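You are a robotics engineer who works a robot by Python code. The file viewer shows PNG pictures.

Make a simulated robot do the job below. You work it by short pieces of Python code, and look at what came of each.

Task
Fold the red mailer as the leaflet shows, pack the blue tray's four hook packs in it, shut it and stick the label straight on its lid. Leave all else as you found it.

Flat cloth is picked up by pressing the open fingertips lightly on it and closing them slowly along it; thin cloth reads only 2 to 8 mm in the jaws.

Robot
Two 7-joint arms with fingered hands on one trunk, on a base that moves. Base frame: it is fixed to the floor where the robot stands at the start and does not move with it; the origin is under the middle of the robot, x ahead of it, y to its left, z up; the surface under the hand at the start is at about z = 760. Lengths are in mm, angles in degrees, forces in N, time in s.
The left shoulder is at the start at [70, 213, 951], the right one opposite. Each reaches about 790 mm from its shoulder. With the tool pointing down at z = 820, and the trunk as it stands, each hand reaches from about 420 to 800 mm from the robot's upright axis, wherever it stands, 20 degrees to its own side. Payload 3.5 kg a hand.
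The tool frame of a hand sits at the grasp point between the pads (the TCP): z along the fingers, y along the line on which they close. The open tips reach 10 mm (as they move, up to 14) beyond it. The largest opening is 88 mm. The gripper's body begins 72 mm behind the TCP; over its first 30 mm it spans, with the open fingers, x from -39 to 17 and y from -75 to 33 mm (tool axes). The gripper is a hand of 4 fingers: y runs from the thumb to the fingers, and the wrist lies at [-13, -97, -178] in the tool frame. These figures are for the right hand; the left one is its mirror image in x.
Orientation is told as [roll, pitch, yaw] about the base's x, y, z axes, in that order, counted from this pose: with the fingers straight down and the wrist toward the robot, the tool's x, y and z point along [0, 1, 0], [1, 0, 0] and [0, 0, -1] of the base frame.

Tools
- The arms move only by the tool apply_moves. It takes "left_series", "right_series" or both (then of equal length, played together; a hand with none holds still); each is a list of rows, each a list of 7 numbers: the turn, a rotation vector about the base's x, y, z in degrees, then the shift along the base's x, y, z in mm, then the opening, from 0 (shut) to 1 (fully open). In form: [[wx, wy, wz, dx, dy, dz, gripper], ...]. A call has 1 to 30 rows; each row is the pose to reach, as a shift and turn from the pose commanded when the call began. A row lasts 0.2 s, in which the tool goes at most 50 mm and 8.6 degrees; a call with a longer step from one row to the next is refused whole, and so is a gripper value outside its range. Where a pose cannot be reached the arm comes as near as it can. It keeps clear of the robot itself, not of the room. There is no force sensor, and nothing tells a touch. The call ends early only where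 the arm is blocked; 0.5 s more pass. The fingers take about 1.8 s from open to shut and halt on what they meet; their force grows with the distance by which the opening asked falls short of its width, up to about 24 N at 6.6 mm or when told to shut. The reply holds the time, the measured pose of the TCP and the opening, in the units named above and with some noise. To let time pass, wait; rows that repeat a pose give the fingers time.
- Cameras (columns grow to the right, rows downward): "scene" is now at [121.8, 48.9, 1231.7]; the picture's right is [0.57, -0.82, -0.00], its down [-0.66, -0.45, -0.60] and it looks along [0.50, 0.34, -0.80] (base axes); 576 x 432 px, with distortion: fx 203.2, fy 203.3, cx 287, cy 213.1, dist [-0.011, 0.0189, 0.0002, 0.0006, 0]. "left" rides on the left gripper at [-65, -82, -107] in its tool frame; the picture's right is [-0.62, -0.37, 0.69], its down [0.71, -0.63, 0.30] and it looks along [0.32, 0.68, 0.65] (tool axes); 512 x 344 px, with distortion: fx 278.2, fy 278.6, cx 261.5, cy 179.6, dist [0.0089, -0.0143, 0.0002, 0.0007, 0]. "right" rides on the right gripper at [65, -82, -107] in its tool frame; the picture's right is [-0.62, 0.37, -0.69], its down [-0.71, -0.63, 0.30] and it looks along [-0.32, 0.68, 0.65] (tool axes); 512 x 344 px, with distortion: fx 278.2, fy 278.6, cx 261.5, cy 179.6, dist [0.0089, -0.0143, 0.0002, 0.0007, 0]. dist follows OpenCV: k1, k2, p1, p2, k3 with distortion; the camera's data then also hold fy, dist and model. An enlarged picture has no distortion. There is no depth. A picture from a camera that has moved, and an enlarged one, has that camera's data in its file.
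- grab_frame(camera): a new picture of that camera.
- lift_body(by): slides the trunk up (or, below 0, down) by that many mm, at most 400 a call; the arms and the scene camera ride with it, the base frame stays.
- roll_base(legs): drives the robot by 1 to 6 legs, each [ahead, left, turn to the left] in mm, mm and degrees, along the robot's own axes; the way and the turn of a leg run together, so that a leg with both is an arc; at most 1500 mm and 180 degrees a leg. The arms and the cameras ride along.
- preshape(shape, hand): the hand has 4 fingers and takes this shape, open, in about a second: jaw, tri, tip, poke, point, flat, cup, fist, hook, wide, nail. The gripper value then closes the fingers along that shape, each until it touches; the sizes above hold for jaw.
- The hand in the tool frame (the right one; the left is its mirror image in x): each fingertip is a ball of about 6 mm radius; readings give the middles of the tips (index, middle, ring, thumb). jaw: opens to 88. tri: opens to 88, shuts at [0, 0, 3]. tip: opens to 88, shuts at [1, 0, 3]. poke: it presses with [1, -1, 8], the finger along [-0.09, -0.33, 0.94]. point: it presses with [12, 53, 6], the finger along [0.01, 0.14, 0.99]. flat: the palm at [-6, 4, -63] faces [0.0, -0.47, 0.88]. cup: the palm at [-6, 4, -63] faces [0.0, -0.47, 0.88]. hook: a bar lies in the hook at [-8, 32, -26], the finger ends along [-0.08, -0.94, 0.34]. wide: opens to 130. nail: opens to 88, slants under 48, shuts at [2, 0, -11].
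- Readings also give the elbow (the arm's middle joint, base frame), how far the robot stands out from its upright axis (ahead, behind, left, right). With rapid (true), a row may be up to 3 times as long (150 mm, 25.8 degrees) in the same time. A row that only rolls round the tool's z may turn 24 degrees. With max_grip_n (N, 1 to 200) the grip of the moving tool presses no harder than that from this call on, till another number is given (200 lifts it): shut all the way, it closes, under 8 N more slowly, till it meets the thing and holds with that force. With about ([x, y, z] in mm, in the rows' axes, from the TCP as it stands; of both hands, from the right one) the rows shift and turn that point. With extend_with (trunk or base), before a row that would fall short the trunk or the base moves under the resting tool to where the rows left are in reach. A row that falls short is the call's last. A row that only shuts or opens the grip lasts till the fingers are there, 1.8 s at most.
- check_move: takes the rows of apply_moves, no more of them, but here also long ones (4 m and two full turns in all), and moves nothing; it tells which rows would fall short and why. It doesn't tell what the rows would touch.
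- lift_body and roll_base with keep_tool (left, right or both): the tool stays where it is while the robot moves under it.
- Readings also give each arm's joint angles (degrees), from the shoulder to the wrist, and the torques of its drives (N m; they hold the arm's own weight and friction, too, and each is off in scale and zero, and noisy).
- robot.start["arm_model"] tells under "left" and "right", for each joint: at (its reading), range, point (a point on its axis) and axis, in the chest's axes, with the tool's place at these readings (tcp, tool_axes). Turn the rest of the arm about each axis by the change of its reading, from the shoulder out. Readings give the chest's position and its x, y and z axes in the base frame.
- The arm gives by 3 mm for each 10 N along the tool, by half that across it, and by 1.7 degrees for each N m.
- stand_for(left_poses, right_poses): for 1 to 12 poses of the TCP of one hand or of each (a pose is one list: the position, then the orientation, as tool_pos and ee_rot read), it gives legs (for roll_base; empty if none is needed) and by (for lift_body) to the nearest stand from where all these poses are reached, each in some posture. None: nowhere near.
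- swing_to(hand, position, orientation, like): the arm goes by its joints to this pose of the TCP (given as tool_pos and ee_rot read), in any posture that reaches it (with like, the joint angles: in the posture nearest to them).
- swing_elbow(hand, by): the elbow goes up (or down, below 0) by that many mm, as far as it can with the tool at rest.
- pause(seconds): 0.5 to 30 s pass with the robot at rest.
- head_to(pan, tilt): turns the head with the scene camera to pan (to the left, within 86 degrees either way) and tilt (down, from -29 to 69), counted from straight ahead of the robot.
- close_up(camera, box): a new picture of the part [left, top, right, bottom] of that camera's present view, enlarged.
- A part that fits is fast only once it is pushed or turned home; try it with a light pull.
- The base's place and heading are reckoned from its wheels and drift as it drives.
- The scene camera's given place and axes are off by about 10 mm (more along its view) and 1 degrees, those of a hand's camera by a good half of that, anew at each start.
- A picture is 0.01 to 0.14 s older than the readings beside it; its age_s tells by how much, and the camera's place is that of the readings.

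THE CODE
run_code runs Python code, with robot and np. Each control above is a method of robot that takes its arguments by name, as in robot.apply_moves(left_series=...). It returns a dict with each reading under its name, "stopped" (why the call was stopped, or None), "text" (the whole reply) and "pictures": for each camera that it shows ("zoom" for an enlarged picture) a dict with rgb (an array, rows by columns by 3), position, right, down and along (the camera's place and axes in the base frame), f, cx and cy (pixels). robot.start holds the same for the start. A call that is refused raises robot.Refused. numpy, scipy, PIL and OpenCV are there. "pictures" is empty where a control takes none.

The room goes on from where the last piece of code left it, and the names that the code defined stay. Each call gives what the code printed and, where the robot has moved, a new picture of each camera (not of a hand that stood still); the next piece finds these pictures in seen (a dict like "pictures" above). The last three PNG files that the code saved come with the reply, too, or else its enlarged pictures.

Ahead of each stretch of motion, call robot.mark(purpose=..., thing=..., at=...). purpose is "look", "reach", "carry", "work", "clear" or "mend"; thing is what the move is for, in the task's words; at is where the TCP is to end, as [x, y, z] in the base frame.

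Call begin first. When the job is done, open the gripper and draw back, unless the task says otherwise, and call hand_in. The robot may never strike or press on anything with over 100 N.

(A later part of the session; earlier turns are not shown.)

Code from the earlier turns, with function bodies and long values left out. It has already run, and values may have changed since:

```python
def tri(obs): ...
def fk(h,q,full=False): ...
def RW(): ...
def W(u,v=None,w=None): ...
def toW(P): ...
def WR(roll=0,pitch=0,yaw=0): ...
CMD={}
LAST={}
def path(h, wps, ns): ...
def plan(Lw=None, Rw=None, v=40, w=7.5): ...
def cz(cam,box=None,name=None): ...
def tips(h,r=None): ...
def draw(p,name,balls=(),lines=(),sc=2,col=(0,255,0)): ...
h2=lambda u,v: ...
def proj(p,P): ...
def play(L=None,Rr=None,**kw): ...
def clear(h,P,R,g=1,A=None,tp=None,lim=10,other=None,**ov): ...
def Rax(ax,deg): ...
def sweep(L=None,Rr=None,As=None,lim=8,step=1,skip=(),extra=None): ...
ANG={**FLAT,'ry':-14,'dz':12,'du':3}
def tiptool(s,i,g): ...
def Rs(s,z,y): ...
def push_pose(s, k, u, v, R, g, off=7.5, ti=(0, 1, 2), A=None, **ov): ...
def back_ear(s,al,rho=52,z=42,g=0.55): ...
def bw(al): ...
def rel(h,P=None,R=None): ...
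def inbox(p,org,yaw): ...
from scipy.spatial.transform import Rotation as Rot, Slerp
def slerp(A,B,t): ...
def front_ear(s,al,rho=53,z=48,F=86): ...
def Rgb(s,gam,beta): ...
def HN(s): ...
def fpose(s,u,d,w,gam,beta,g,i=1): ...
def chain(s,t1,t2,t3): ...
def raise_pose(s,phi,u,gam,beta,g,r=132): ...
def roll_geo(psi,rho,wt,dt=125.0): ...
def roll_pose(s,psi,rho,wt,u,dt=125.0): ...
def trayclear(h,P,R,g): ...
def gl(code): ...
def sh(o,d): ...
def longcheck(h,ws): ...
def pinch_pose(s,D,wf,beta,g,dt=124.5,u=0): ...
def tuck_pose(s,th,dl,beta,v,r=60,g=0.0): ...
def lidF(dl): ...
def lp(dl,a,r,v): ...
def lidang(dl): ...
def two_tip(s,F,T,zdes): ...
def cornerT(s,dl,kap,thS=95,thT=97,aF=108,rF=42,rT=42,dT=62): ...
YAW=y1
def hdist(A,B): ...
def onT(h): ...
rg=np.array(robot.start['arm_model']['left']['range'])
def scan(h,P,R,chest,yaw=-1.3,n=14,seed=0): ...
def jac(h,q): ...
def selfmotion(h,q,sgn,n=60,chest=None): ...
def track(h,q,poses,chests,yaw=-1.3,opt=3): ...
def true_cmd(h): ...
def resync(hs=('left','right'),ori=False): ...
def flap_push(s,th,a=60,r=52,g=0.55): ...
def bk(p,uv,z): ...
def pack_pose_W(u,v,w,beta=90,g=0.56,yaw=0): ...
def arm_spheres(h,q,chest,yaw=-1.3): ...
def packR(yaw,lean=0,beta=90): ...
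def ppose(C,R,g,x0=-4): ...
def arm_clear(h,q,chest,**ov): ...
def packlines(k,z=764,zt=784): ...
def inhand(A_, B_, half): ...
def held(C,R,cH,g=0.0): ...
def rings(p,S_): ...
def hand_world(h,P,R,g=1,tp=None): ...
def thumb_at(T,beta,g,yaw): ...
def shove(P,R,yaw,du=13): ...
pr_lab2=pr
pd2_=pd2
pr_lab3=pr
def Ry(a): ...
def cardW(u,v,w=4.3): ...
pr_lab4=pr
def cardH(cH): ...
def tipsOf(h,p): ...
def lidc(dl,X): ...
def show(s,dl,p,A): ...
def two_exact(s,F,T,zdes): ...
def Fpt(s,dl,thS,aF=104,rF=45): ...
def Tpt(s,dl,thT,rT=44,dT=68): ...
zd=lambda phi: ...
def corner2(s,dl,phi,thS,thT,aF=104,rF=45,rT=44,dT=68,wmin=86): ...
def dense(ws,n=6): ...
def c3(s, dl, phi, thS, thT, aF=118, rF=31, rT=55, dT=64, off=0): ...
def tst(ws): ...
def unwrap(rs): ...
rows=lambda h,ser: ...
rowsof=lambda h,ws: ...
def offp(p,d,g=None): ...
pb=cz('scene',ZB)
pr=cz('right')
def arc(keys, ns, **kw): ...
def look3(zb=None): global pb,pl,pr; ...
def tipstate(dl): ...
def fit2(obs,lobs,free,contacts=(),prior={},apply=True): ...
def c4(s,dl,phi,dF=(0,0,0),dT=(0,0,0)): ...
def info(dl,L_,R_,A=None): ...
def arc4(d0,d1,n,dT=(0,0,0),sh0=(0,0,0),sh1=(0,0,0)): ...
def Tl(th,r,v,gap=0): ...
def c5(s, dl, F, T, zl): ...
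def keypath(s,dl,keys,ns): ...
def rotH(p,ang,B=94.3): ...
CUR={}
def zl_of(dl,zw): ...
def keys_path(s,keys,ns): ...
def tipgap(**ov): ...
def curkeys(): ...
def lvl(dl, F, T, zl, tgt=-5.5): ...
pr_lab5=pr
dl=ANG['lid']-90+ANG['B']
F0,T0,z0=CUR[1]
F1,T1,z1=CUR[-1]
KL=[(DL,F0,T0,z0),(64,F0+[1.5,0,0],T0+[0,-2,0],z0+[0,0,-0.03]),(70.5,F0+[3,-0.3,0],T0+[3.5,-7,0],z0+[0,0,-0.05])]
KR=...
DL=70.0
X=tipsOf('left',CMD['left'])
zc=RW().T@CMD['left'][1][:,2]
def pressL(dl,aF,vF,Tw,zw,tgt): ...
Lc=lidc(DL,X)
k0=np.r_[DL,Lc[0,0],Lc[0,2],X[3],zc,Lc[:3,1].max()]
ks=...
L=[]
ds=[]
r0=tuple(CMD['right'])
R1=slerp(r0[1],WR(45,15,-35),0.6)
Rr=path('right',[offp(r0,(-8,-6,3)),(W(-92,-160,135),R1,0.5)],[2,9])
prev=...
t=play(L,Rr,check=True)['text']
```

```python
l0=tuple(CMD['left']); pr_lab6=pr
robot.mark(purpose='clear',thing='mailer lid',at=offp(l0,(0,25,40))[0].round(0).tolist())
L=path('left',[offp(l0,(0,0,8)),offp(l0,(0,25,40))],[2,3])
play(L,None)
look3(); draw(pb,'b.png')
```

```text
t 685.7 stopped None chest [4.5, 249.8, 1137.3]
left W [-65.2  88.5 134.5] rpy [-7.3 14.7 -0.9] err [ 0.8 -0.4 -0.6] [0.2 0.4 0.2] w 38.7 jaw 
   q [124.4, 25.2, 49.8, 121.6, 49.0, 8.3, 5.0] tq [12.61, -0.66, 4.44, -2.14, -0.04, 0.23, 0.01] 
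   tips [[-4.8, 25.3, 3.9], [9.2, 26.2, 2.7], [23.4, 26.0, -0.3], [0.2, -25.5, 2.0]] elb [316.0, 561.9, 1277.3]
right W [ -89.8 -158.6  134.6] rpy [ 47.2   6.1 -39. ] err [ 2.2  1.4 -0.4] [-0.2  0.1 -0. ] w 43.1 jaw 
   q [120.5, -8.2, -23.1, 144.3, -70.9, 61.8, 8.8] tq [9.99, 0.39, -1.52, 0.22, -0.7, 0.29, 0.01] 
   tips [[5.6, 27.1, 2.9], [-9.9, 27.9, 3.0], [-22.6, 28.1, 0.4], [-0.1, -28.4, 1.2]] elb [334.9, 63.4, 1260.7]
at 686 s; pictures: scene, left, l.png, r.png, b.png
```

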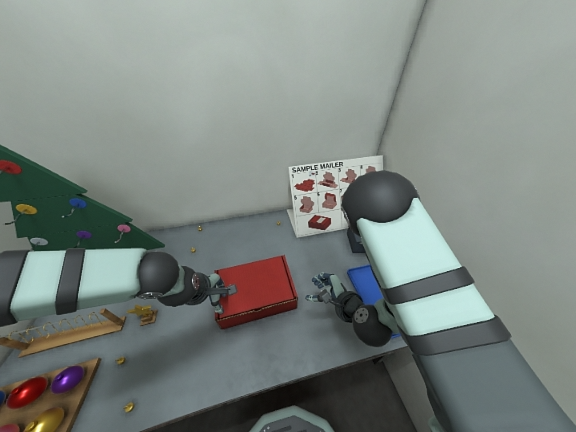

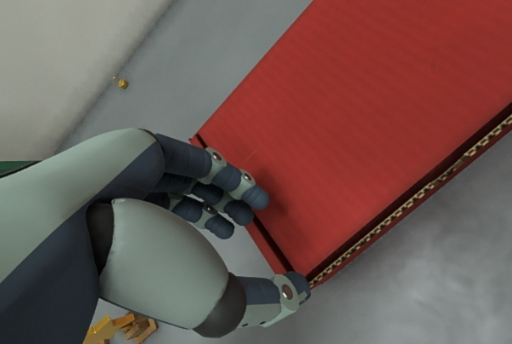

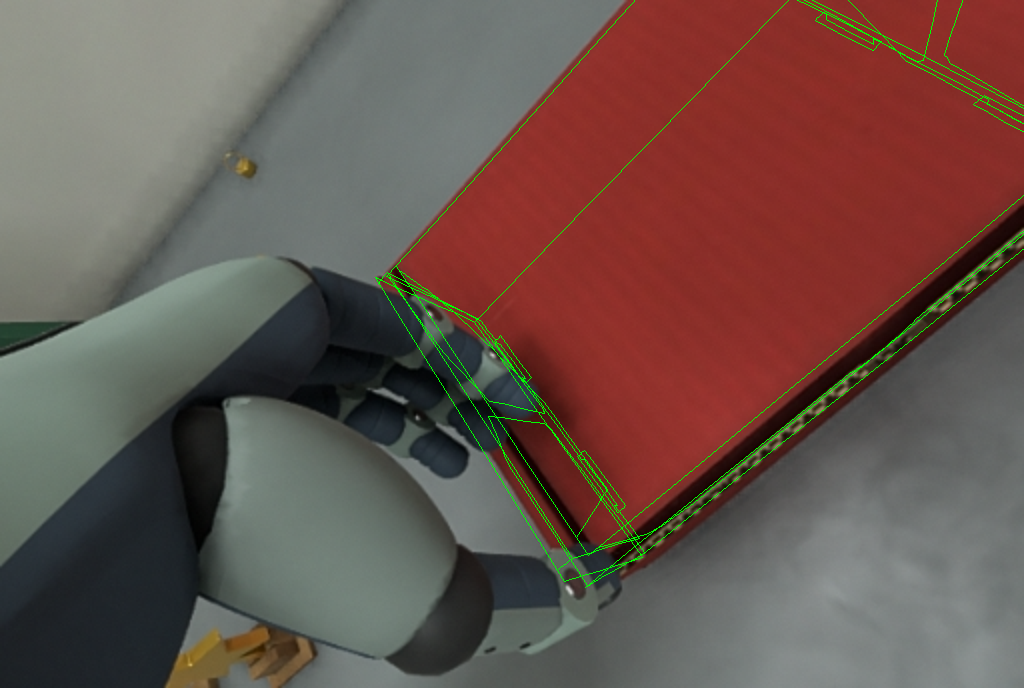

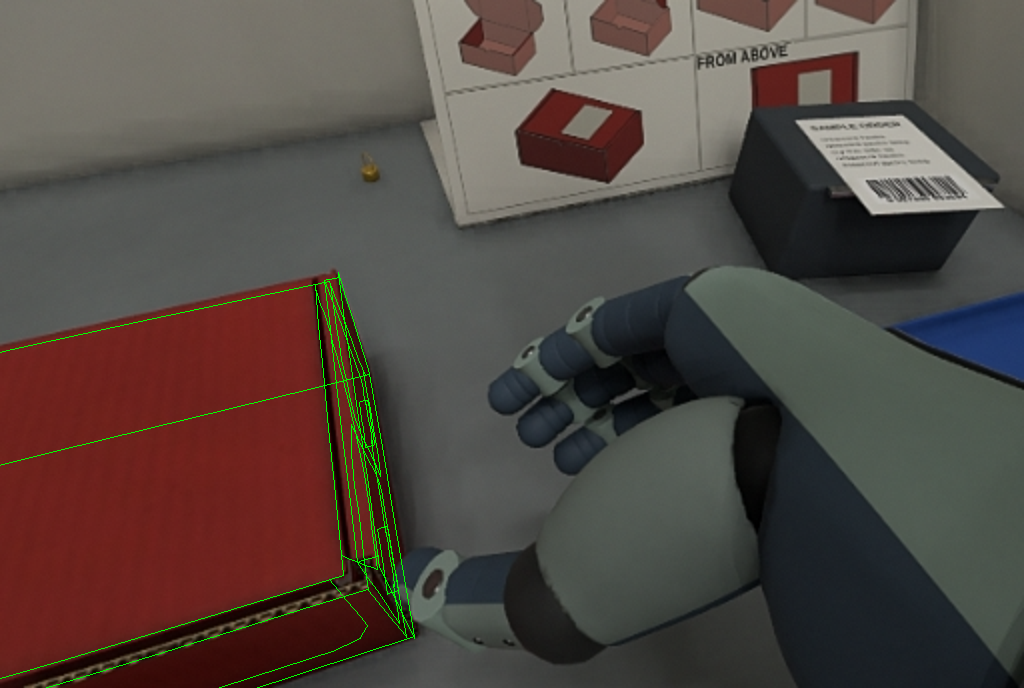

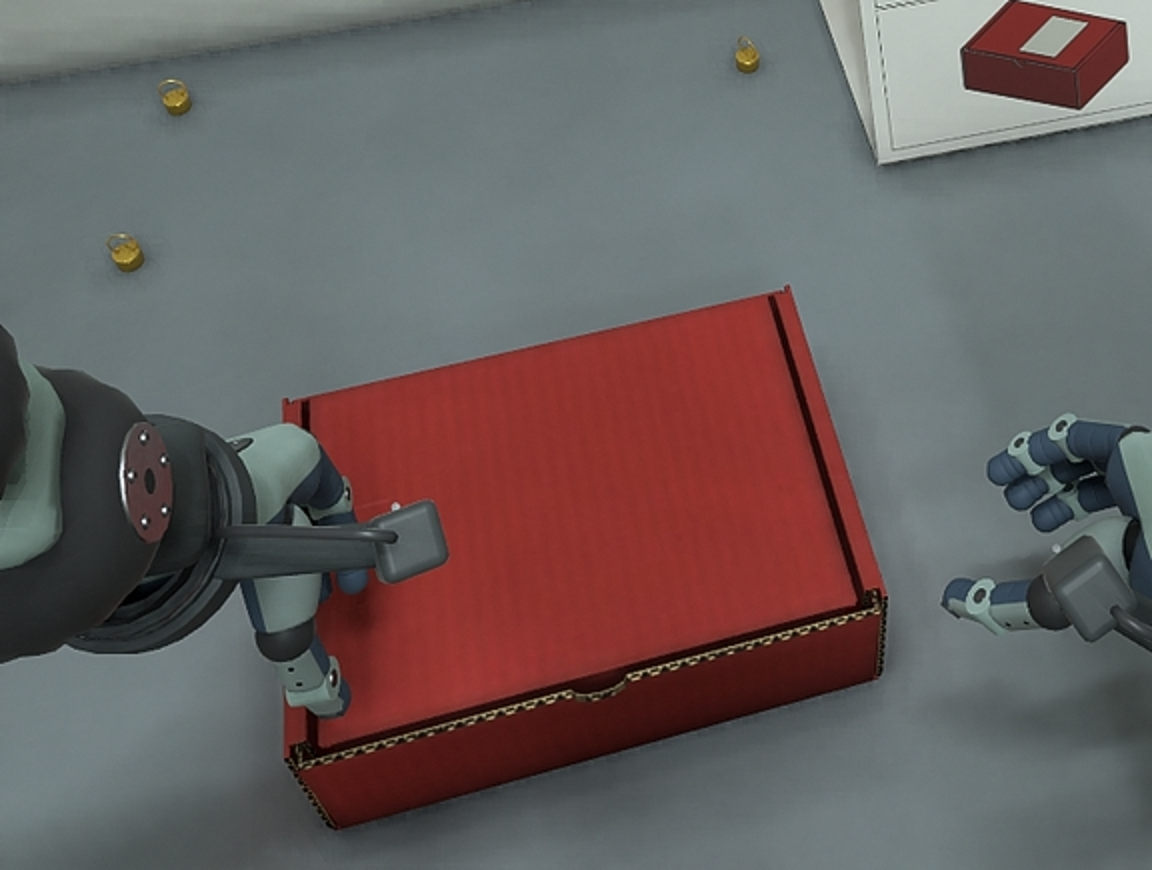

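```python
pz1=cz('right',[360,20,512,145]); draw(pz1,'z1.png')
pz2=cz('right',[245,15,445,110]); draw(pz2,'z2.png')
pz3=cz('scene',[290,150,360,240]); draw(pz3,'z3.png')
```

```text
at 686 s; pictures: z1.png, z2.png, z3.png
```

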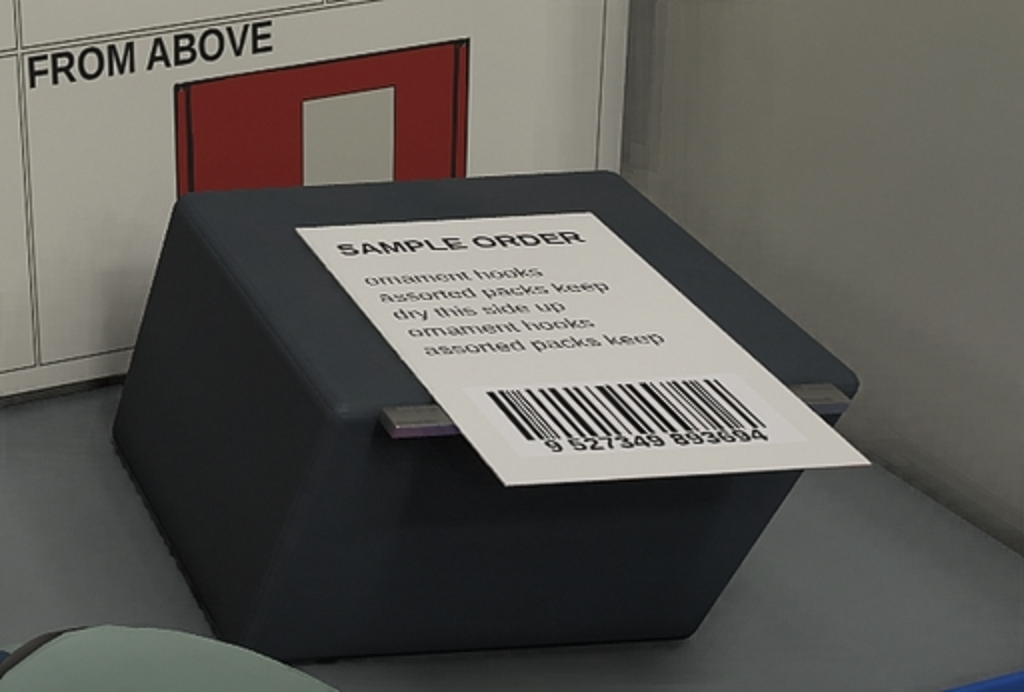

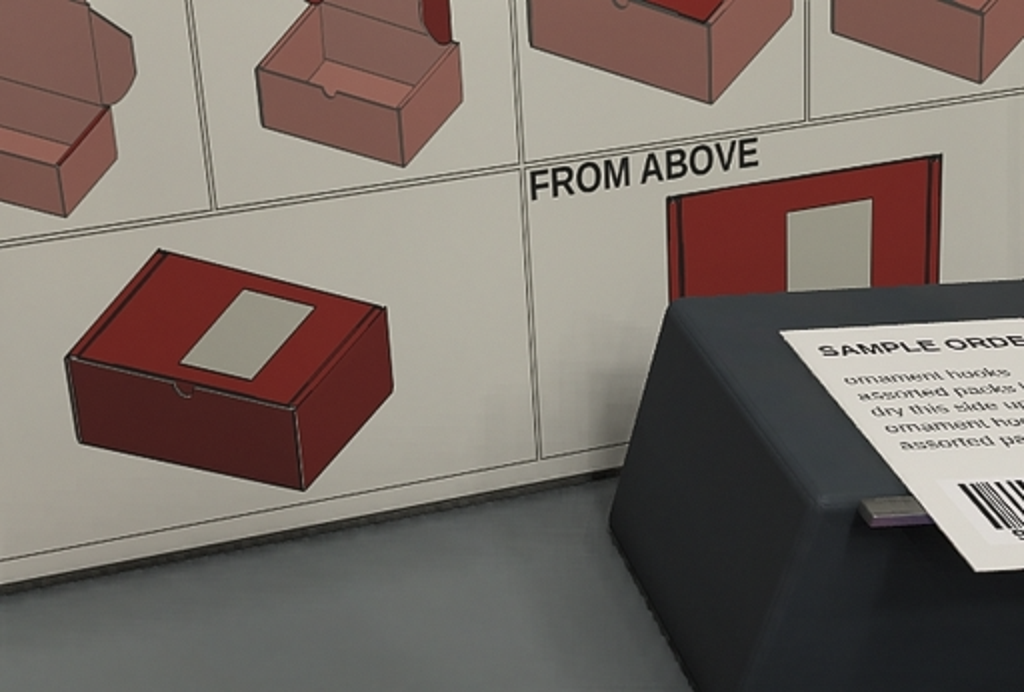

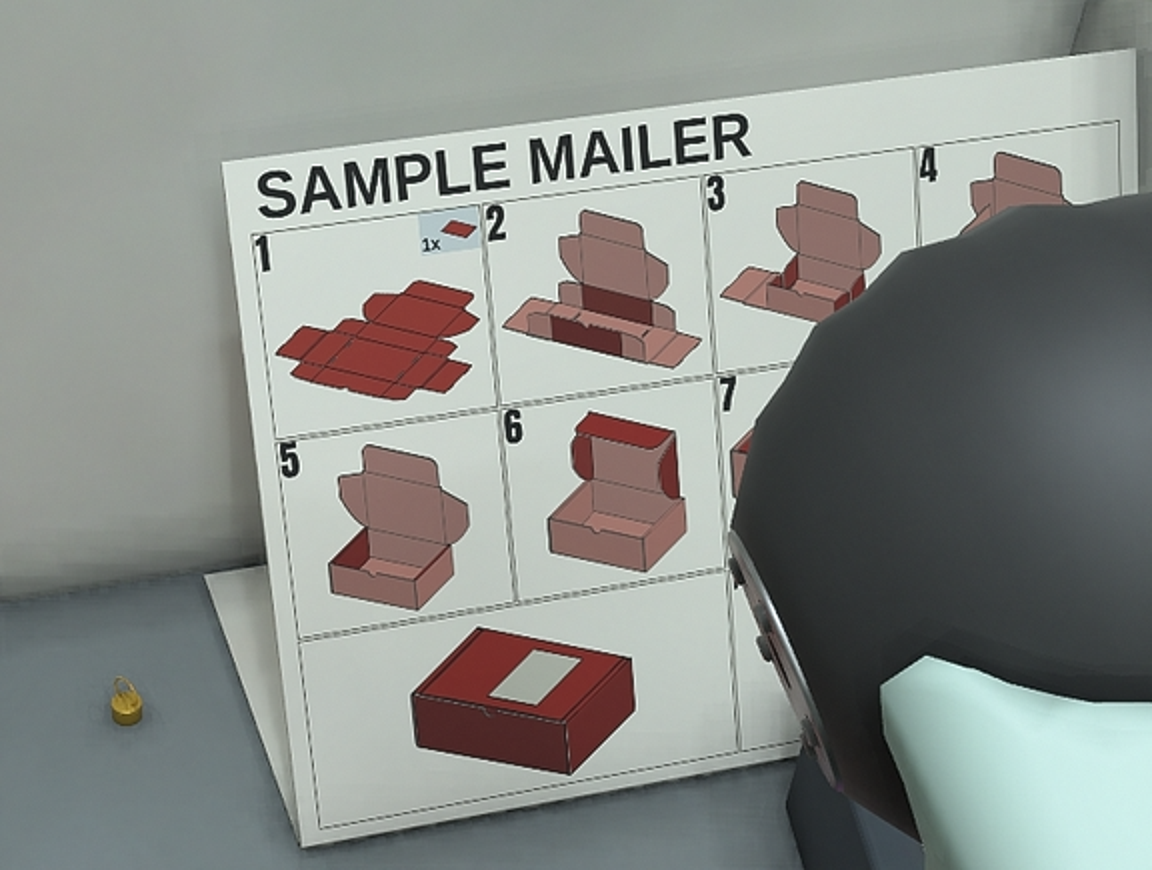

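```python
import cv2
def hom(box,lab):
    Hm=cv2.getPerspectiveTransform(np.float32(box),np.float32([(80.5,121),(80.5,-121),(-80.5,-121),(-80.5,121)]))
    q=cv2.perspectiveTransform(np.float32([lab]),Hm)[0]; print(q.round(1).tolist(),'centre',q.mean(0).round(1))
hom([(160,250),(387,308),(297,409),(66,358)],[(245,289),(316,306),(253,381),(181,364)])
hom([(478,627),(633,658),(567,722),(411,695)],[(533,649),(582,659),(538,705),(490,696)])
cs={'FL':[(pz1,(295,228)),(pd2_,(341,260))],'FR':[(pz1,(592,212)),(pd2_,(672,257))],
'NR':[(pz1,(873,464)),(pd2_,(882,592)),(pr_lab2,(517,116)),(pr_lab3,(622,49)),(pr_lab4,(661,88))],'NL':[(pz1,(505,486)),(pd2_,(505,597)),(pr_lab5,(994,136))],
'barL':[(pz1,(392,428)),(pd2_,(409,522))],'barR':[(pz1,(851,401)),(pd2_,(886,520)),(pr_lab2,(570,132)),(pr_lab3,(666,82))],
'topFL':[(pz1,(180,198)),(pd2_,(219,204))],'topNL':[(pz1,(338,415)),(pd2_,(352,500))],'topNR':[(pz1,(857,385)),(pd2_,(904,493))]}
LB={}
for k,o in cs.items():
    X,e=tri([(p,h2(*uv)) for p,uv in o]); LB[k]=X; print(k,X.round(1),np.round(e,1))
for a,b in [('FL','FR'),('NL','NR'),('NL','FL'),('NR','FR'),('barL','barR')]:
    d=LB[b]-LB[a]; print(a,b,np.linalg.norm(d).round(1),np.degrees(np.arctan2(d[1],d[0])).round(1),d[2].round(1))
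```

```text
[[59.0, 20.899999618530273], [60.0, -54.70000076293945], [-56.400001525878906, -57.79999923706055], [-55.400001525878906, 19.200000762939453]] centre [  1.8 -18.1]
[[58.599998474121094, 23.899999618530273], [57.79999923706055, -53.599998474121094], [-54.900001525878906, -57.5], [-53.900001525878906, 18.399999618530273]] centre [  1.9 -17.2]
FL [ 662.  -181.9  839.6] [0.8 0.8]
FR [ 644.9 -255.9  839.7] [0.7 0.7]
NR [ 535.2 -230.5  838.3] [1.5 1.  0.5 2.5 0.6]
NL [ 552.2 -156.3  839.3] [0.6 1.4 0.8]
barL [ 579.6 -151.4  836.8] [1.3 1.3]
barR [ 555.6 -246.4  838.2] [1.4 1.5 1.5 2.1]
topFL [ 692.2 -168.5  836.5] [0.5 0.5]
topNL [ 587.7 -143.1  837.3] [0.8 0.8]
topNR [ 563.8 -258.4  835.9] [0.9 0.9]
FL FR 75.9 -103.0 0.1
NL NR 76.2 -102.9 -1.0
NL FL 112.7 -13.1 0.3
NR FR 112.7 -13.0 1.4
barL barR 98.0 -104.2 1.3
at 686 s; pictures: none, as the robot has not moved
```

```python
def Rlab(psi,t,up):
    # fingers along heading psi, tipped down by t; up=True: thumb on top
    z=np.array([np.cos(np.radians(psi))*np.cos(np.radians(t)),np.sin(np.radians(psi))*np.cos(np.radians(t)),-np.sin(np.radians(t))])
    n=np.array([0,0,1.]); n=n-z*(n@z); n/=np.linalg.norm(n); y=-n if up else n
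    return np.c_[np.cross(y,z),y,z]
def ik(h,P,R,chest,q0,it=60,yaw=-1.3):
    Z=Rax(np.array([0,0,1.]),yaw); Pt=Z.T@(P-chest); Rt=Z.T@R; q=q0.copy(); mid=rg.mean(1); half=(rg[:,1]-rg[:,0])/2
    for i in range(it):
        p,T=fk(h,q)[:2]; e=np.r_[Pt-p,np.degrees(Rot.from_matrix(Rt@T.T).as_rotvec())*3]; J=jac(h,q); dq=J.T@np.linalg.solve(J@J.T+0.3*np.eye(6),e)
        if i<it-8:
            x=(q-mid)/half; gr=-(x**5)/half*800; nv=np.linalg.svd(J)[2][-1]; dq=dq+nv*np.clip(nv@gr,-3,3)
        q=np.clip(q+dq*min(1,20/abs(dq).max()),rg[:,0],rg[:,1])
    p,T=fk(h,q)[:2]; return q,np.linalg.norm(np.r_[Pt-p,np.degrees(Rot.from_matrix(Rt@T.T).as_rotvec())*3]),Z@fk(h,q,True)[2][3]+chest
def multi(P,R,chest,n=10):
    rs=np.random.RandomState(1); out=[]
    for i in range(n):
        q0=np.array([rs.uniform(20,130),rs.uniform(20,70),rs.uniform(-20,90),100,rs.uniform(-40,40),rs.uniform(-40,40),rs.uniform(-160,160)])
        q,e,el=ik('right',P,R,chest,q0,40)
        if e<2 and not any(abs(q-o[0]).max()<25 for o in out): out.append((q,el))
    for q,el in out: print('     ',q.round(0),'elb',el.round(0))
ch=np.array(LAST['r']['chest position']); Ppick=np.array([553,-195.5,839]); Pplace=W(-48,-18,112)
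for name,Ra,Rb in [('B',Rlab(-13,0,True),Rlab(YAW,17,True)),('A',Rlab(-13,26,False),Rlab(YAW,22,False))]:
    for dz in (0,-170):
        print(name,dz,'pick'); multi(Ppick,Ra,ch+[0,0,dz],6); print('   place'); multi(Pplace,Rb,ch+[0,0,dz],6)
```

```text
B 0 pick
      [  94.  -10.  -53.  101.  -35.   54. -157.] elb [ 363.   56. 1139.]
      [103.  67.  33. 102.  -1.  36. 116.] elb [ 193. -234. 1143.]
      [ 62.  75.  86. 102.   8.  36. 102.] elb [ 151. -246. 1087.]
   place
      [ 116.  -11.   52.  116.   59.   25. -149.] elb [ 333.  108. 1247.]
      [ 32.  13. 117. 119. -11. 104.  51.] elb [232. -10. 894.]
      [ 44.  15.  99. 117. -43. 106.  38.] elb [274. -20. 931.]
B -170 pick
      [102.  81.  81. 113.  50.  31. 122.] elb [ 134. -254.  978.]
      [147.  21. -24. 115. -15.  23. 160.] elb [ 233.  -86. 1182.]
      [ 78.  81. 109. 113.  54.  33. 120.] elb [ 135. -254.  960.]
   place
      [ 150.   -3.   58.  121.   49.   -4. -152.] elb [ 229.   73. 1213.]
A 0 pick
      [ 87.  22.  -2.  83.  49. 102.  53.] elb [ 337.  -82. 1093.]
      [ 89.  15. -21.  88.  -5. 100.  16.] elb [ 347.  -59. 1106.]
      [  28.   59.  100.   78.  -68.   14. -112.] elb [ 149. -206.  983.]
   place
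      [-12.  -0. 134. 106. -39. -14. 168.] elb [ 29.  57. 844.]
A -170 pick
      [118.  12. -19. 111.  48.  98.  60.] elb [ 331.  -44. 1079.]
      [112.  -2. -45. 113. -22.  96.  20.] elb [ 349.   18. 1058.]
      [  54.   82.   90.  110.  -56.   29. -116.] elb [ 117. -255.  926.]
   place
      [  6.  -3. 120. 131. -58.  14. 143.] elb [115.  72. 677.]
at 686 s; pictures: none, as the robot has not moved
```

```python
def Rlab2(psi,al,t):
    # label heading psi, far end tipped down by t; hand (thumb on top) turned by al about the label's normal
    return Rax(np.array([0,0,1.]),psi)@Rax(np.array([0,1.,0]),t)@Rlab(al,0,True)
qR=np.array(LAST['r']['right_joint angles']); r0=tuple(CMD['right'])
print(np.degrees(Rot.from_matrix(Rlab2(-13,0,0)@r0[1].T).as_rotvec()).round(0),(r0[1]).round(2))
for al in (0,15,30,45):
    Ra=Rlab2(-13,al,0); Rb=Rlab2(YAW,al,17)
    ws=[(np.array([450,-40,905.]),slerp(r0[1],Ra,0.5),0.35),(Ppick-Ra[:,2]*55+[0,0,8],Ra,0.3),(Ppick,Ra,0.3),(Ppick+[-25,5,50],Ra,0),(np.array([490,20,910.]),slerp(Ra,Rb,0.5),0),(Pplace+[0,0,30],Rb,0),(Pplace,Rb,0)]
    D=dense([r0[:2]]+[w[:2] for w in ws],5); tr=track('right',qR,D,[ch]*len(D))
    print(al,robot.check_move(right_series=rowsof('right',ws))['text'].split('\n')[0][:170])
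    for i in (0,2,4,6): print('    ',tr[5*i+4][0].round(0),tr[5*i+4][1].round(0))
```

```text
[ 95.  -3. -86.] [[ 0.48  0.79  0.39]
 [ 0.49 -0.61  0.63]
 [ 0.73 -0.11 -0.67]]
0 right hand would fall short: row 5, 6, 7 (row 5: joint 5, 7 at its end (1 is at the shoulder); short by 8.0 mm and 0.0 degrees; another posture of the arm reaches the las
     [122.  45. -14. 138. -60.  53.  32.] [ 249. -185. 1219.]
     [113.  56.  14. 102.  -7.  36. 127.] [ 228. -212. 1177.]
     [117.  35.  45. 133.  58.  46. 184.] [ 299. -124. 1234.]
     [102.  -2.  66. 114.  77.  32. 205.] [ 358.   64. 1187.]
15 right hand would fall short: row 6 (row 6: joint 5, 7 at its end (1 is at the shoulder); short by 33.0 mm and 1.0 degrees; another posture of the arm reaches the last pos
     [127.  34. -24. 136. -58.  43.  44.] [ 269. -146. 1258.]
     [115.  48.  -7.  97. -31.  22. 123.] [ 252. -190. 1196.]
     [135.  26.   5. 134.  -2.  40. 146.] [ 274.  -98. 1304.]
     [ 99.  13.  67. 121.  62.  39. 178.] [ 358.  -14. 1173.]
30 every row is in reach
     [129.  28. -30. 132. -57.  32.  49.] [ 277. -123. 1277.]
     [112.  50. -10.  86. -41.   4. 116.] [ 247. -198. 1181.]
     [135.  27.  -9. 130. -27.  24. 122.] [ 267. -111. 1302.]
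     [116.  13.  40. 125.  17.  32. 154.] [ 337.  -23. 1246.]
45 every row is in reach
     [130.  24. -34. 128. -57.  22.  51.] [ 281. -107. 1287.]
     [105.  54.  -2.  72. -46. -17. 111.] [ 236. -209. 1153.]
     [135.  33. -12. 122. -33.   4. 109.] [ 257. -136. 1289.]
     [120.  13.  23. 122. -12.  19. 132.] [ 331.  -27. 1259.]
at 686 s; pictures: scene
```

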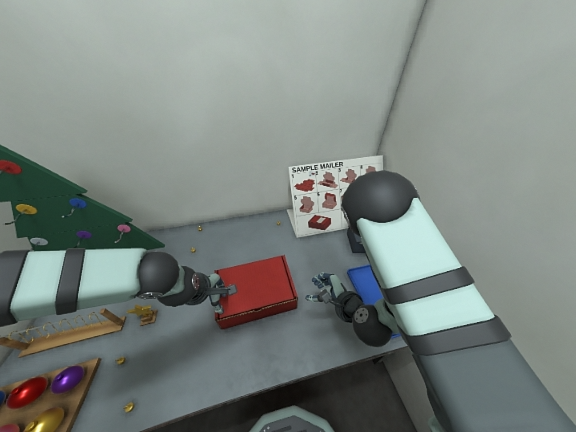

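```python
AL=32; PSI=-13.0; lv=np.array([np.cos(np.radians(PSI)),np.sin(np.radians(PSI)),0]); mv=np.array([-lv[1],lv[0],0])
NE=(LB['NL']+LB['NR'])/2; NE[2]=839.2
Ra=Rlab2(PSI,AL,0)
def pinchP(pt_,R): return pt_-R@np.array([0,-0.5,3.])
Ppick=pinchP(NE+lv*12.5-mv*2,Ra); print(Ppick.round(1))
def disp_clear(p):
    S=hand_world('right',*p); q=np.c_[(S[:,:3]-NE)@lv,(S[:,:3]-NE)@mv,S[:,2]]
    def bx(lo,hi): return (np.linalg.norm(np.maximum(np.maximum(np.array(lo)-q,q-np.array(hi)),0),axis=1)-S[:,3]).min()
    return dict(body=round(bx((31,-60,759),(142,60,839))),bar=round(bx((24,-50,834),(32,50,839)),1),label=round(bx((0,-38,839),(113,38,839.4)),1),tray=round((S[:,2]-S[:,3]).min()-775),wall=round((S[:,1]-S[:,3]).min()+430))
r0=tuple(CMD['right'])
ws=[(np.array([445,-30,905.]),slerp(r0[1],Ra,0.42),0.4),(Ppick-lv*62+mv*28+[0,0,22],slerp(r0[1],Ra,0.9),0.3),(Ppick-lv*34,Ra,0.28)]
L,Rr=plan(None,ws,v=[40,36,20],w=8.3); sweep(None,Rr,lim=25)
print([disp_clear(p) for p in Rr[-7::2]]); print(disp_clear((Ppick,Ra,0.28)),disp_clear((Ppick,Ra,0.0)))
t=play(None,Rr,check=True)['text']
tr=track('right',qR,[p[:2] for p in Rr],[ch]*len(Rr))
for q in tr[::3]+[tr[-1]]: print(q[0].round(0),q[1].round(0))
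for t_ in (18,21,24):
    Rb=Rlab2(YAW,AL,t_); far=W(55,-18,80); pin=far+Rax(np.array([0,0,1.]),YAW)@Rax(np.array([0,1.,0]),t_)@np.array([-100.5,-2,0])
    print(t_,toW(pin).round(1),clear('right',pinchP(pin,Rb),Rb,0,lim=20),clear('right',pinchP(pin,Rb),Rb,0.12,lim=20))
```

```text
[ 552.6 -199.1  838.7]
16 rows; closest (mm,row): {}
[{'body': 103, 'bar': np.float64(96.9), 'label': np.float64(76.9), 'tray': 53, 'wall': 228}, {'body': 80, 'bar': np.float64(73.3), 'label': np.float64(49.5), 'tray': 41, 'wall': 178}, {'body': 61, 'bar': np.float64(53.6), 'label': np.float64(29.8), 'tray': 28, 'wall': 141}, {'body': 43, 'bar': np.float64(38.1), 'label': np.float64(19.7), 'tray': 14, 'wall': 115}]
{'body': 9, 'bar': np.float64(9.6), 'label': np.float64(12.3), 'tray': 14, 'wall': 107} {'body': 10, 'bar': np.float64(2.9), 'label': np.float64(0.3), 'tray': 22, 'wall': 107}
every row is in reach
right fingertips at the last pose, as now bent (base frame): [[524.0, -195.0, 811.0], [519.0, -181.0, 811.0], [512.0, -169.0, 811.0], [521.0, -190.0, 867.0]]
[121.   4. -22. 143. -68.  57.   8.] [ 331.   -2. 1267.]
[127.  22. -25. 138. -59.  42.  25.] [ 296.  -92. 1278.]
[129.  30. -30. 130. -55.  29.  48.] [ 272. -131. 1274.]
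[126.  38. -29. 117. -52.  20.  73.] [ 258. -163. 1249.]
[123.  46. -24. 104. -48.  10.  97.] [ 241. -191. 1220.]
[115.  52. -15.  92. -45.   4. 110.] [ 234. -206. 1188.]
[115.  52. -15.  92. -45.   4. 110.] [ 234. -206. 1188.]
18 [-40.6 -20.  111.1] {'F:tip': 0, 'F:finger': 0, 'lid:tip': -2, 'lid:finger': -2, 'T:tip': -2, 'T:finger': -2} {'F:tip': -3, 'F:finger': -3, 'lid:tip': -5, 'lid:finger': -5, 'T:tip': -5, 'T:finger': -5}
21 [-38.8 -20.  116. ] {'F:tip': 7, 'F:finger': 7, 'lid:tip': 5, 'lid:finger': 5, 'T:tip': 5, 'T:finger': 5} {'F:tip': 3, 'F:finger': 3, 'lid:tip': 2, 'lid:finger': 2, 'T:tip': 2, 'T:finger': 2}
24 [-36.8 -20.  120.9] {'F:tip': 14, 'F:finger': 14, 'lid:tip': 12, 'lid:finger': 12, 'T:tip': 12, 'T:finger': 12} {'F:tip': 10, 'F:finger': 10, 'lid:tip': 9, 'lid:finger': 9, 'T:tip': 9, 'T:finger': 9}
at 686 s; pictures: scene
```

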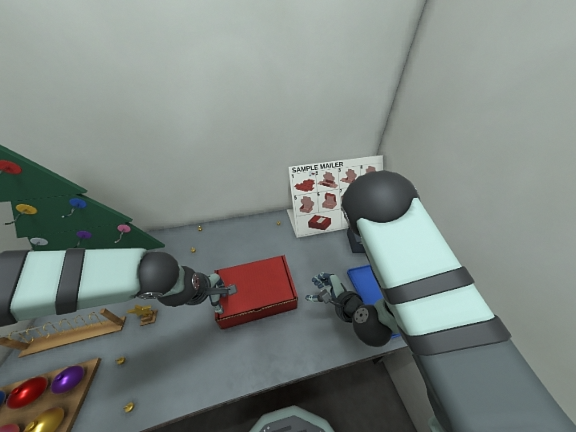

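```python
ws[1]=(ws[1][0],ws[1][1],0.26); ws[2]=(ws[2][0],ws[2][1],0.23)
L,Rr=plan(None,ws,v=[40,36,20],w=8.3)
robot.mark(purpose='reach',thing='label',at=Ppick.round(0).tolist())
play(None,Rr)
LAB=[LB[k] for k in('NL','FL','FR','NR','NL')]
pr=cz('right'); draw(pr,'r.png',lines=[LAB])
pd3=cz('scene',[330,205,420,275]); draw(pd3,'d.png',lines=[LAB])
```

```text
t 690.0 stopped None chest [4.3, 248.3, 1137.1]
left W [-65.8  87.  134.6] rpy [-7.2 14.7 -0.9] err [ 0.2 -1.9 -0.5] [0.3 0.4 0.2] w 38.7 jaw 
   q [124.1, 25.0, 49.7, 121.5, 48.9, 8.5, 5.1] tq [12.41, -0.33, 4.46, -1.99, -0.14, 0.32, -0.02] 
   tips [[-4.8, 25.3, 3.9], [9.2, 26.2, 2.7], [23.4, 26.0, -0.3], [0.2, -25.5, 2.0]] elb [318.3, 560.7, 1279.3]
right W [   1.1 -441.8   79.8] rpy [-108.3   89.6   89.5] err [1.8 1.8 0.6] [ 0.4 -0.   0. ] w 18.5 jaw 
   q [109.8, 40.5, -26.4, 89.9, -59.8, 11.6, 119.1] tq [10.61, -3.66, -0.89, -2.29, -0.92, 0.33, -0.05] 
   tips [[5.0, 15.3, 4.5], [-8.7, 16.4, 2.6], [-22.6, 17.2, 0.1], [0.4, -16.1, 2.7]] elb [275.3, -171.5, 1188.3]
at 690 s; pictures: scene, right, r.png, d.png
```

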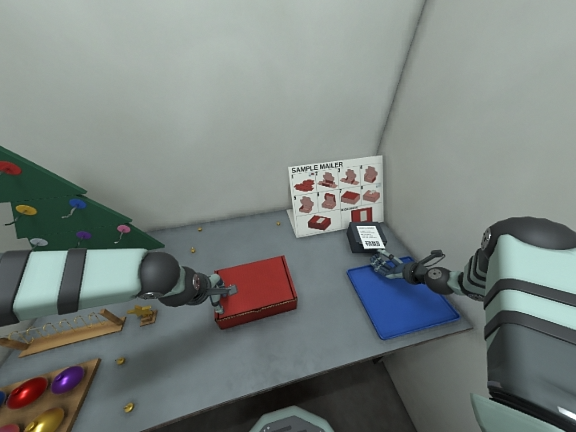

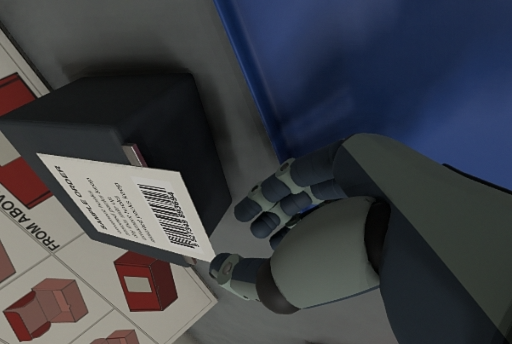

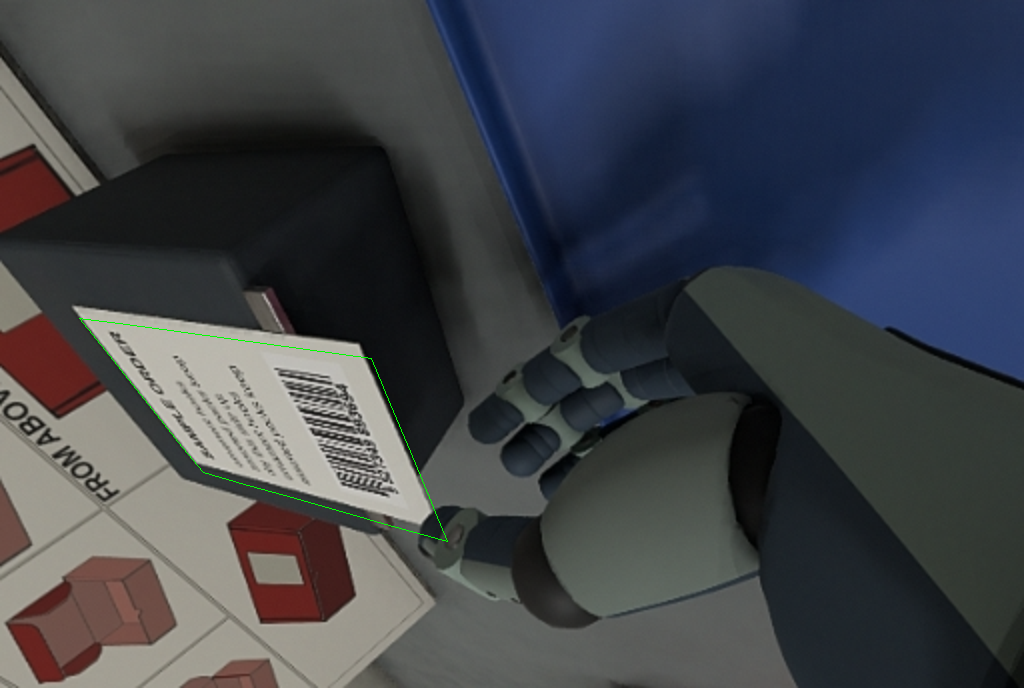

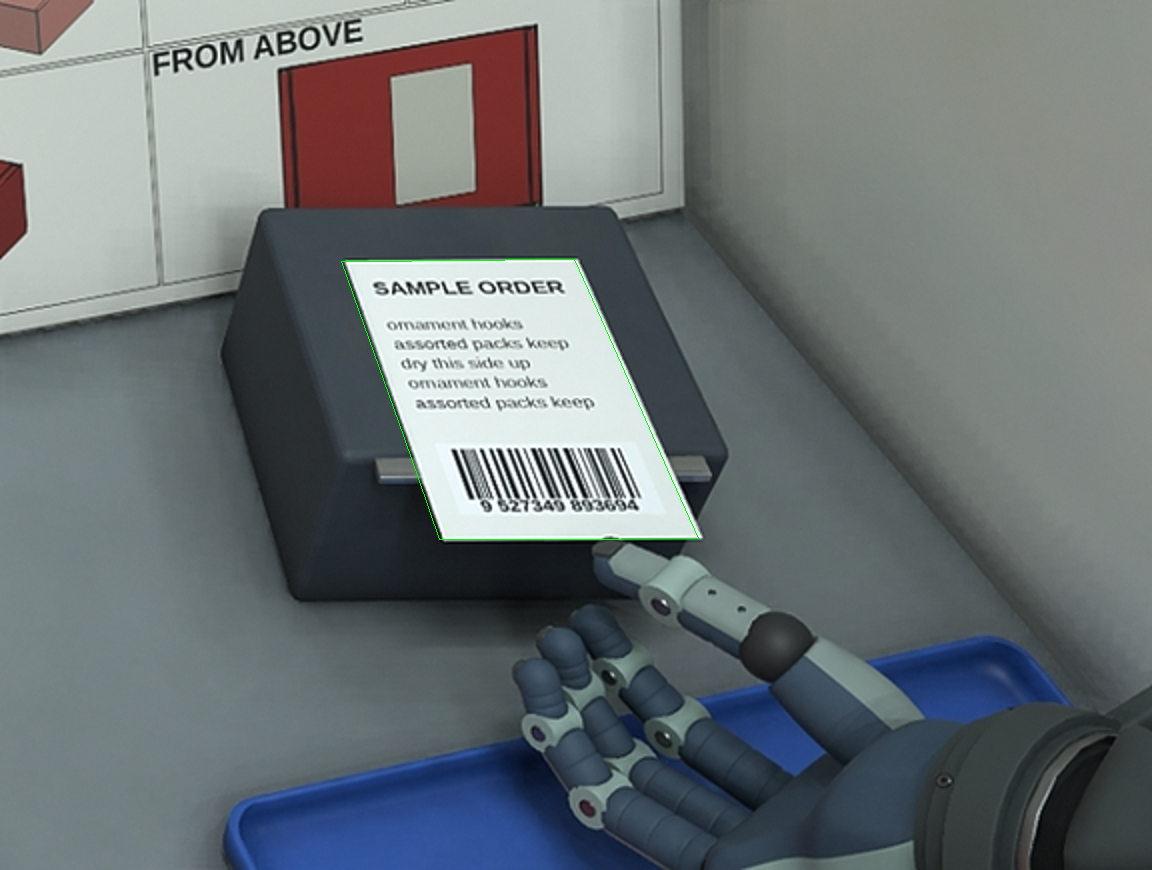

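```python
pr7=pr
cs={'FL':[(pr7,(196,467)),(pd3,(346,262))],'FR':[(pr7,(72,307)),(pd3,(579,259))],'NR':[(pr7,(358,344)),(pd3,(702,539))],'barR':[(pr7,(268,290)),(pd3,(709,475))]}
for k,o in cs.items():
    X,e=tri([(p,h2(*uv)) for p,uv in o]); print(k,X.round(1),np.round(e,1),'old',LB[k].round(1))
cs={'FL':[(pr7,(196,467)),(pz1,(295,228))],'FR':[(pr7,(72,307)),(pz1,(592,212))],'NR':[(pr7,(358,344)),(pz1,(873,464)),(pr_lab2,(517,116)),(pr_lab3,(622,49))]}
for k,o in cs.items():
    X,e=tri([(p,h2(*uv)) for p,uv in o]); print(k,X.round(1),np.round(e,1))
for z in (837,839,841): print(z,[bk(pr7,uv,z).round(1) for uv in [(358,344),(72,307),(196,467)]],np.linalg.norm(bk(pr7,(358,344),z)-bk(pr7,(72,307),z)).round(1))
print(tips('right').round(1)); print([ (proj(pr7,x)[0]*2+0.5).round(0) for x in tips('right')],[ (proj(pd3,x)[0]*2+0.5).round(0) for x in tips('right')])
```

```text
FL [ 663.2 -184.7  838.8] [0.9 0.9] old [ 662.  -181.9  839.6]
FR [ 646.6 -259.3  837.9] [0.5 0.5] old [ 644.9 -255.9  839.7]
NR [ 537.3 -233.8  836.4] [1.2 1.2] old [ 535.2 -230.5  838.3]
barR [ 558.8 -250.9  834.4] [0.6 0.6] old [ 555.6 -246.4  838.2]
FL [ 665.7 -184.1  838.4] [0.4 0.4]
FR [ 648.7 -259.4  837.8] [0.2 0.2]
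NR [ 538.4 -232.   836.7] [1.9 2.2 0.8 2.8]
837 [array([ 538.3, -234.1,  837. ]), array([ 650.4, -259.1,  837. ]), array([ 671. , -181.9,  837. ])] 114.8
839 [array([ 535.7, -235.4,  839. ]), array([ 645. , -259.8,  839. ]), array([ 665. , -184.5,  839. ])] 112.0
841 [array([ 533.2, -236.7,  841. ]), array([ 639.6, -260.5,  841. ]), array([ 659.1, -187.1,  841. ])] 109.1
[[ 527.1 -192.9  824. ]
 [ 520.8 -180.5  823. ]
 [ 513.9 -168.2  822.3]
 [ 523.9 -189.3  855.4]]
[array([486., 427.]), array([522., 455.]), array([558., 483.]), array([450., 529.])] [array([584., 615.]), array([556., 643.]), array([530., 672.]), array([611., 560.])]
at 690 s; pictures: none, as the robot has not moved
```

```python
NE=NE+np.array([2.3,-3.0,-1.8]); Ppick=pinchP(NE+lv*12.5-mv*2,Ra)-np.array([1.8,1.8,0.6])
L,Rr=plan(None,[(Ppick-lv*14,Ra,0.23),(Ppick,Ra,0.23)],v=[14,8]); Rr+=[(Ppick,Ra,0.0)]*2
play(None,Rr,max_grip_n=12)
LAB=[NE+mv*38,NE+mv*38+lv*113.5,NE-mv*38+lv*113.5,NE-mv*38,NE+mv*38]
pr=cz('right'); draw(pr,'r.png',lines=[LAB])
pd4=cz('scene',[330,205,420,275]); draw(pd4,'d.png',lines=[LAB])
```

```text
t 692.7 stopped None chest [4.4, 248.3, 1137.1]
left W [-65.8  87.  134.7] rpy [-7.2 14.7 -0.9] err [ 0.2 -1.9 -0.4] [0.3 0.4 0.2] w 38.7 jaw 
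   q [124.2, 25.1, 49.7, 121.6, 48.9, 8.5, 5.1] tq [12.17, -0.36, 4.33, -1.86, -0.14, 0.29, 0.0] 
   tips [[-4.8, 25.3, 3.9], [9.2, 26.2, 2.7], [23.4, 26.0, -0.3], [0.2, -25.5, 2.0]] elb [318.3, 560.7, 1279.3]
right W [  33.2 -457.    76.8] rpy [-105.7   89.6   92.3] err [ 0.5 -0.4 -0. ] [0.4 0.  0.2] w 0.1 jaw 
   q [106.6, 40.5, -21.9, 80.2, -56.2, 8.2, 125.9] tq [10.76, -2.73, -0.06, -3.34, -0.87, 0.29, 0.02] 
   tips [[7.0, 2.1, 2.4], [-9.2, 3.9, 3.0], [-23.0, 0.3, 1.2], [0.3, -5.3, 2.7]] elb [277.9, -170.3, 1174.7]
at 693 s; pictures: scene, right, r.png, d.png
```

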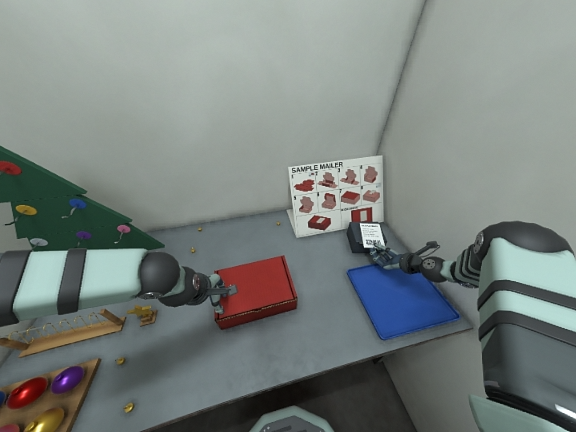

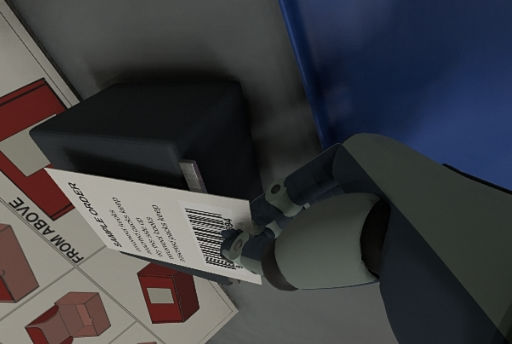

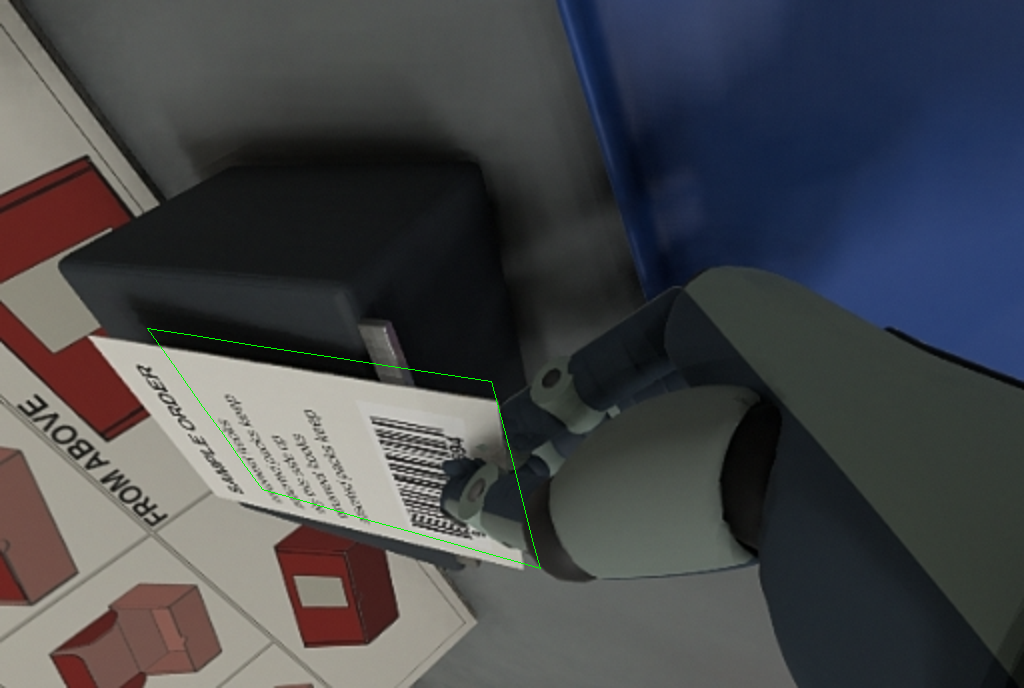

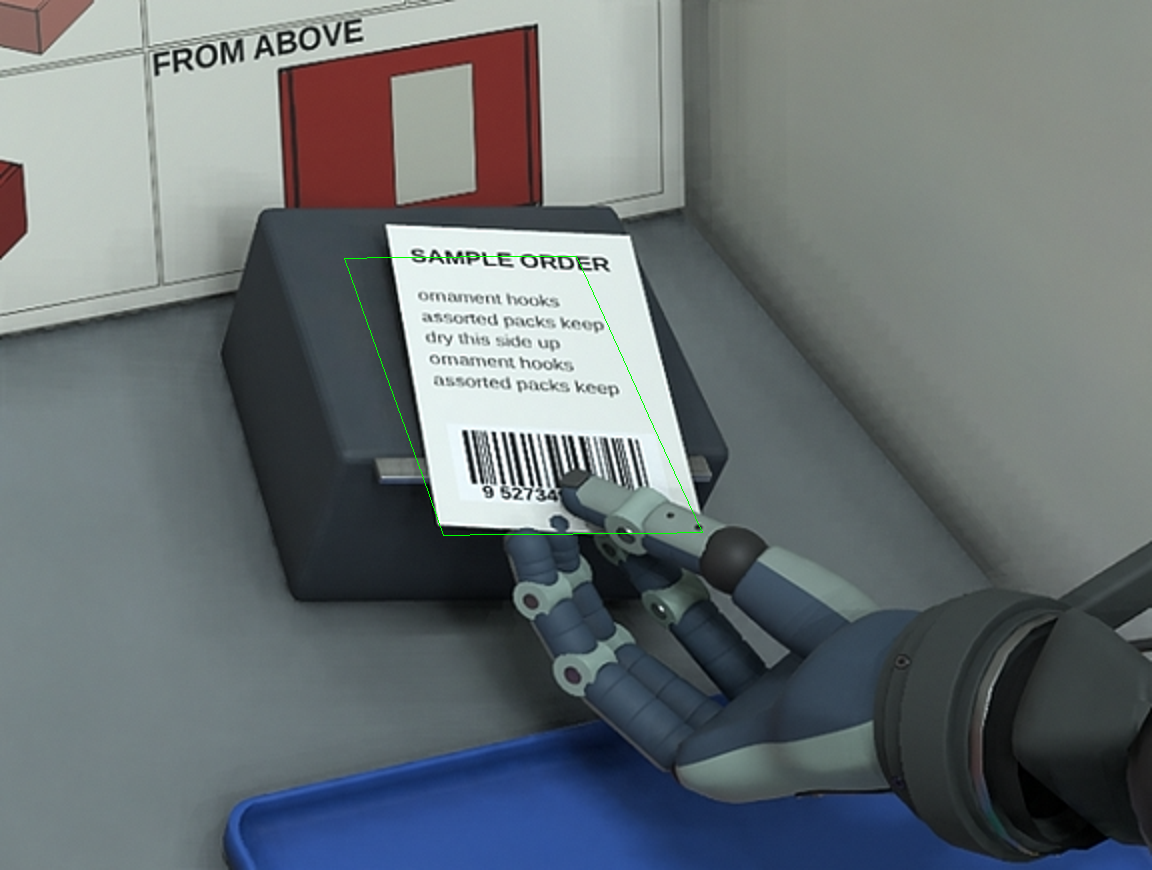

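```python
robot.mark(purpose='carry',thing='label',at=W(-40,-20,116).round(0).tolist())
L,Rr=plan(None,[(Ppick+[-6,2,12],Ra,0.0),(Ppick+[-35,30,50],Ra,0.0)],v=[12,24]); play(None,Rr,max_grip_n=6)
pr=cz('right'); draw(pr,'r.png')
pd5=cz('scene',[330,205,420,275]); draw(pd5,'d.png')
```

```text
t 694.2 stopped None chest [4.7, 249.8, 1135.1]
left W [-65.6  87.2 134.6] rpy [-7.2 14.6 -0.9] err [ 0.4 -1.7 -0.5] [0.3 0.3 0.2] w 38.7 jaw 
   q [124.4, 25.1, 49.8, 121.5, 49.0, 8.2, 5.1] tq [12.7, 0.04, 4.51, -1.67, -0.06, 0.23, 0.03] 
   tips [[-4.8, 25.3, 3.9], [9.2, 26.2, 2.7], [23.4, 26.0, -0.3], [0.2, -25.5, 2.0]] elb [316.2, 560.3, 1278.6]
right W [  -2.2 -426.   127.6] rpy [-91.6  89.8 106.3] err [-0.5 -0.   0.8] [0.2 0.1 0.1] w 0.1 jaw 
   q [121.4, 35.9, -33.3, 100.5, -59.5, 11.3, 118.4] tq [9.71, -4.63, -0.19, -2.82, -1.04, 0.17, 0.03] 
   tips [[6.0, 3.3, 3.6], [-9.1, 6.5, 4.1], [-23.3, -2.1, -0.9], [0.3, -5.3, 2.7]] elb [269.9, -155.8, 1234.5]
at 694 s; pictures: scene, right, r.png, d.png
```

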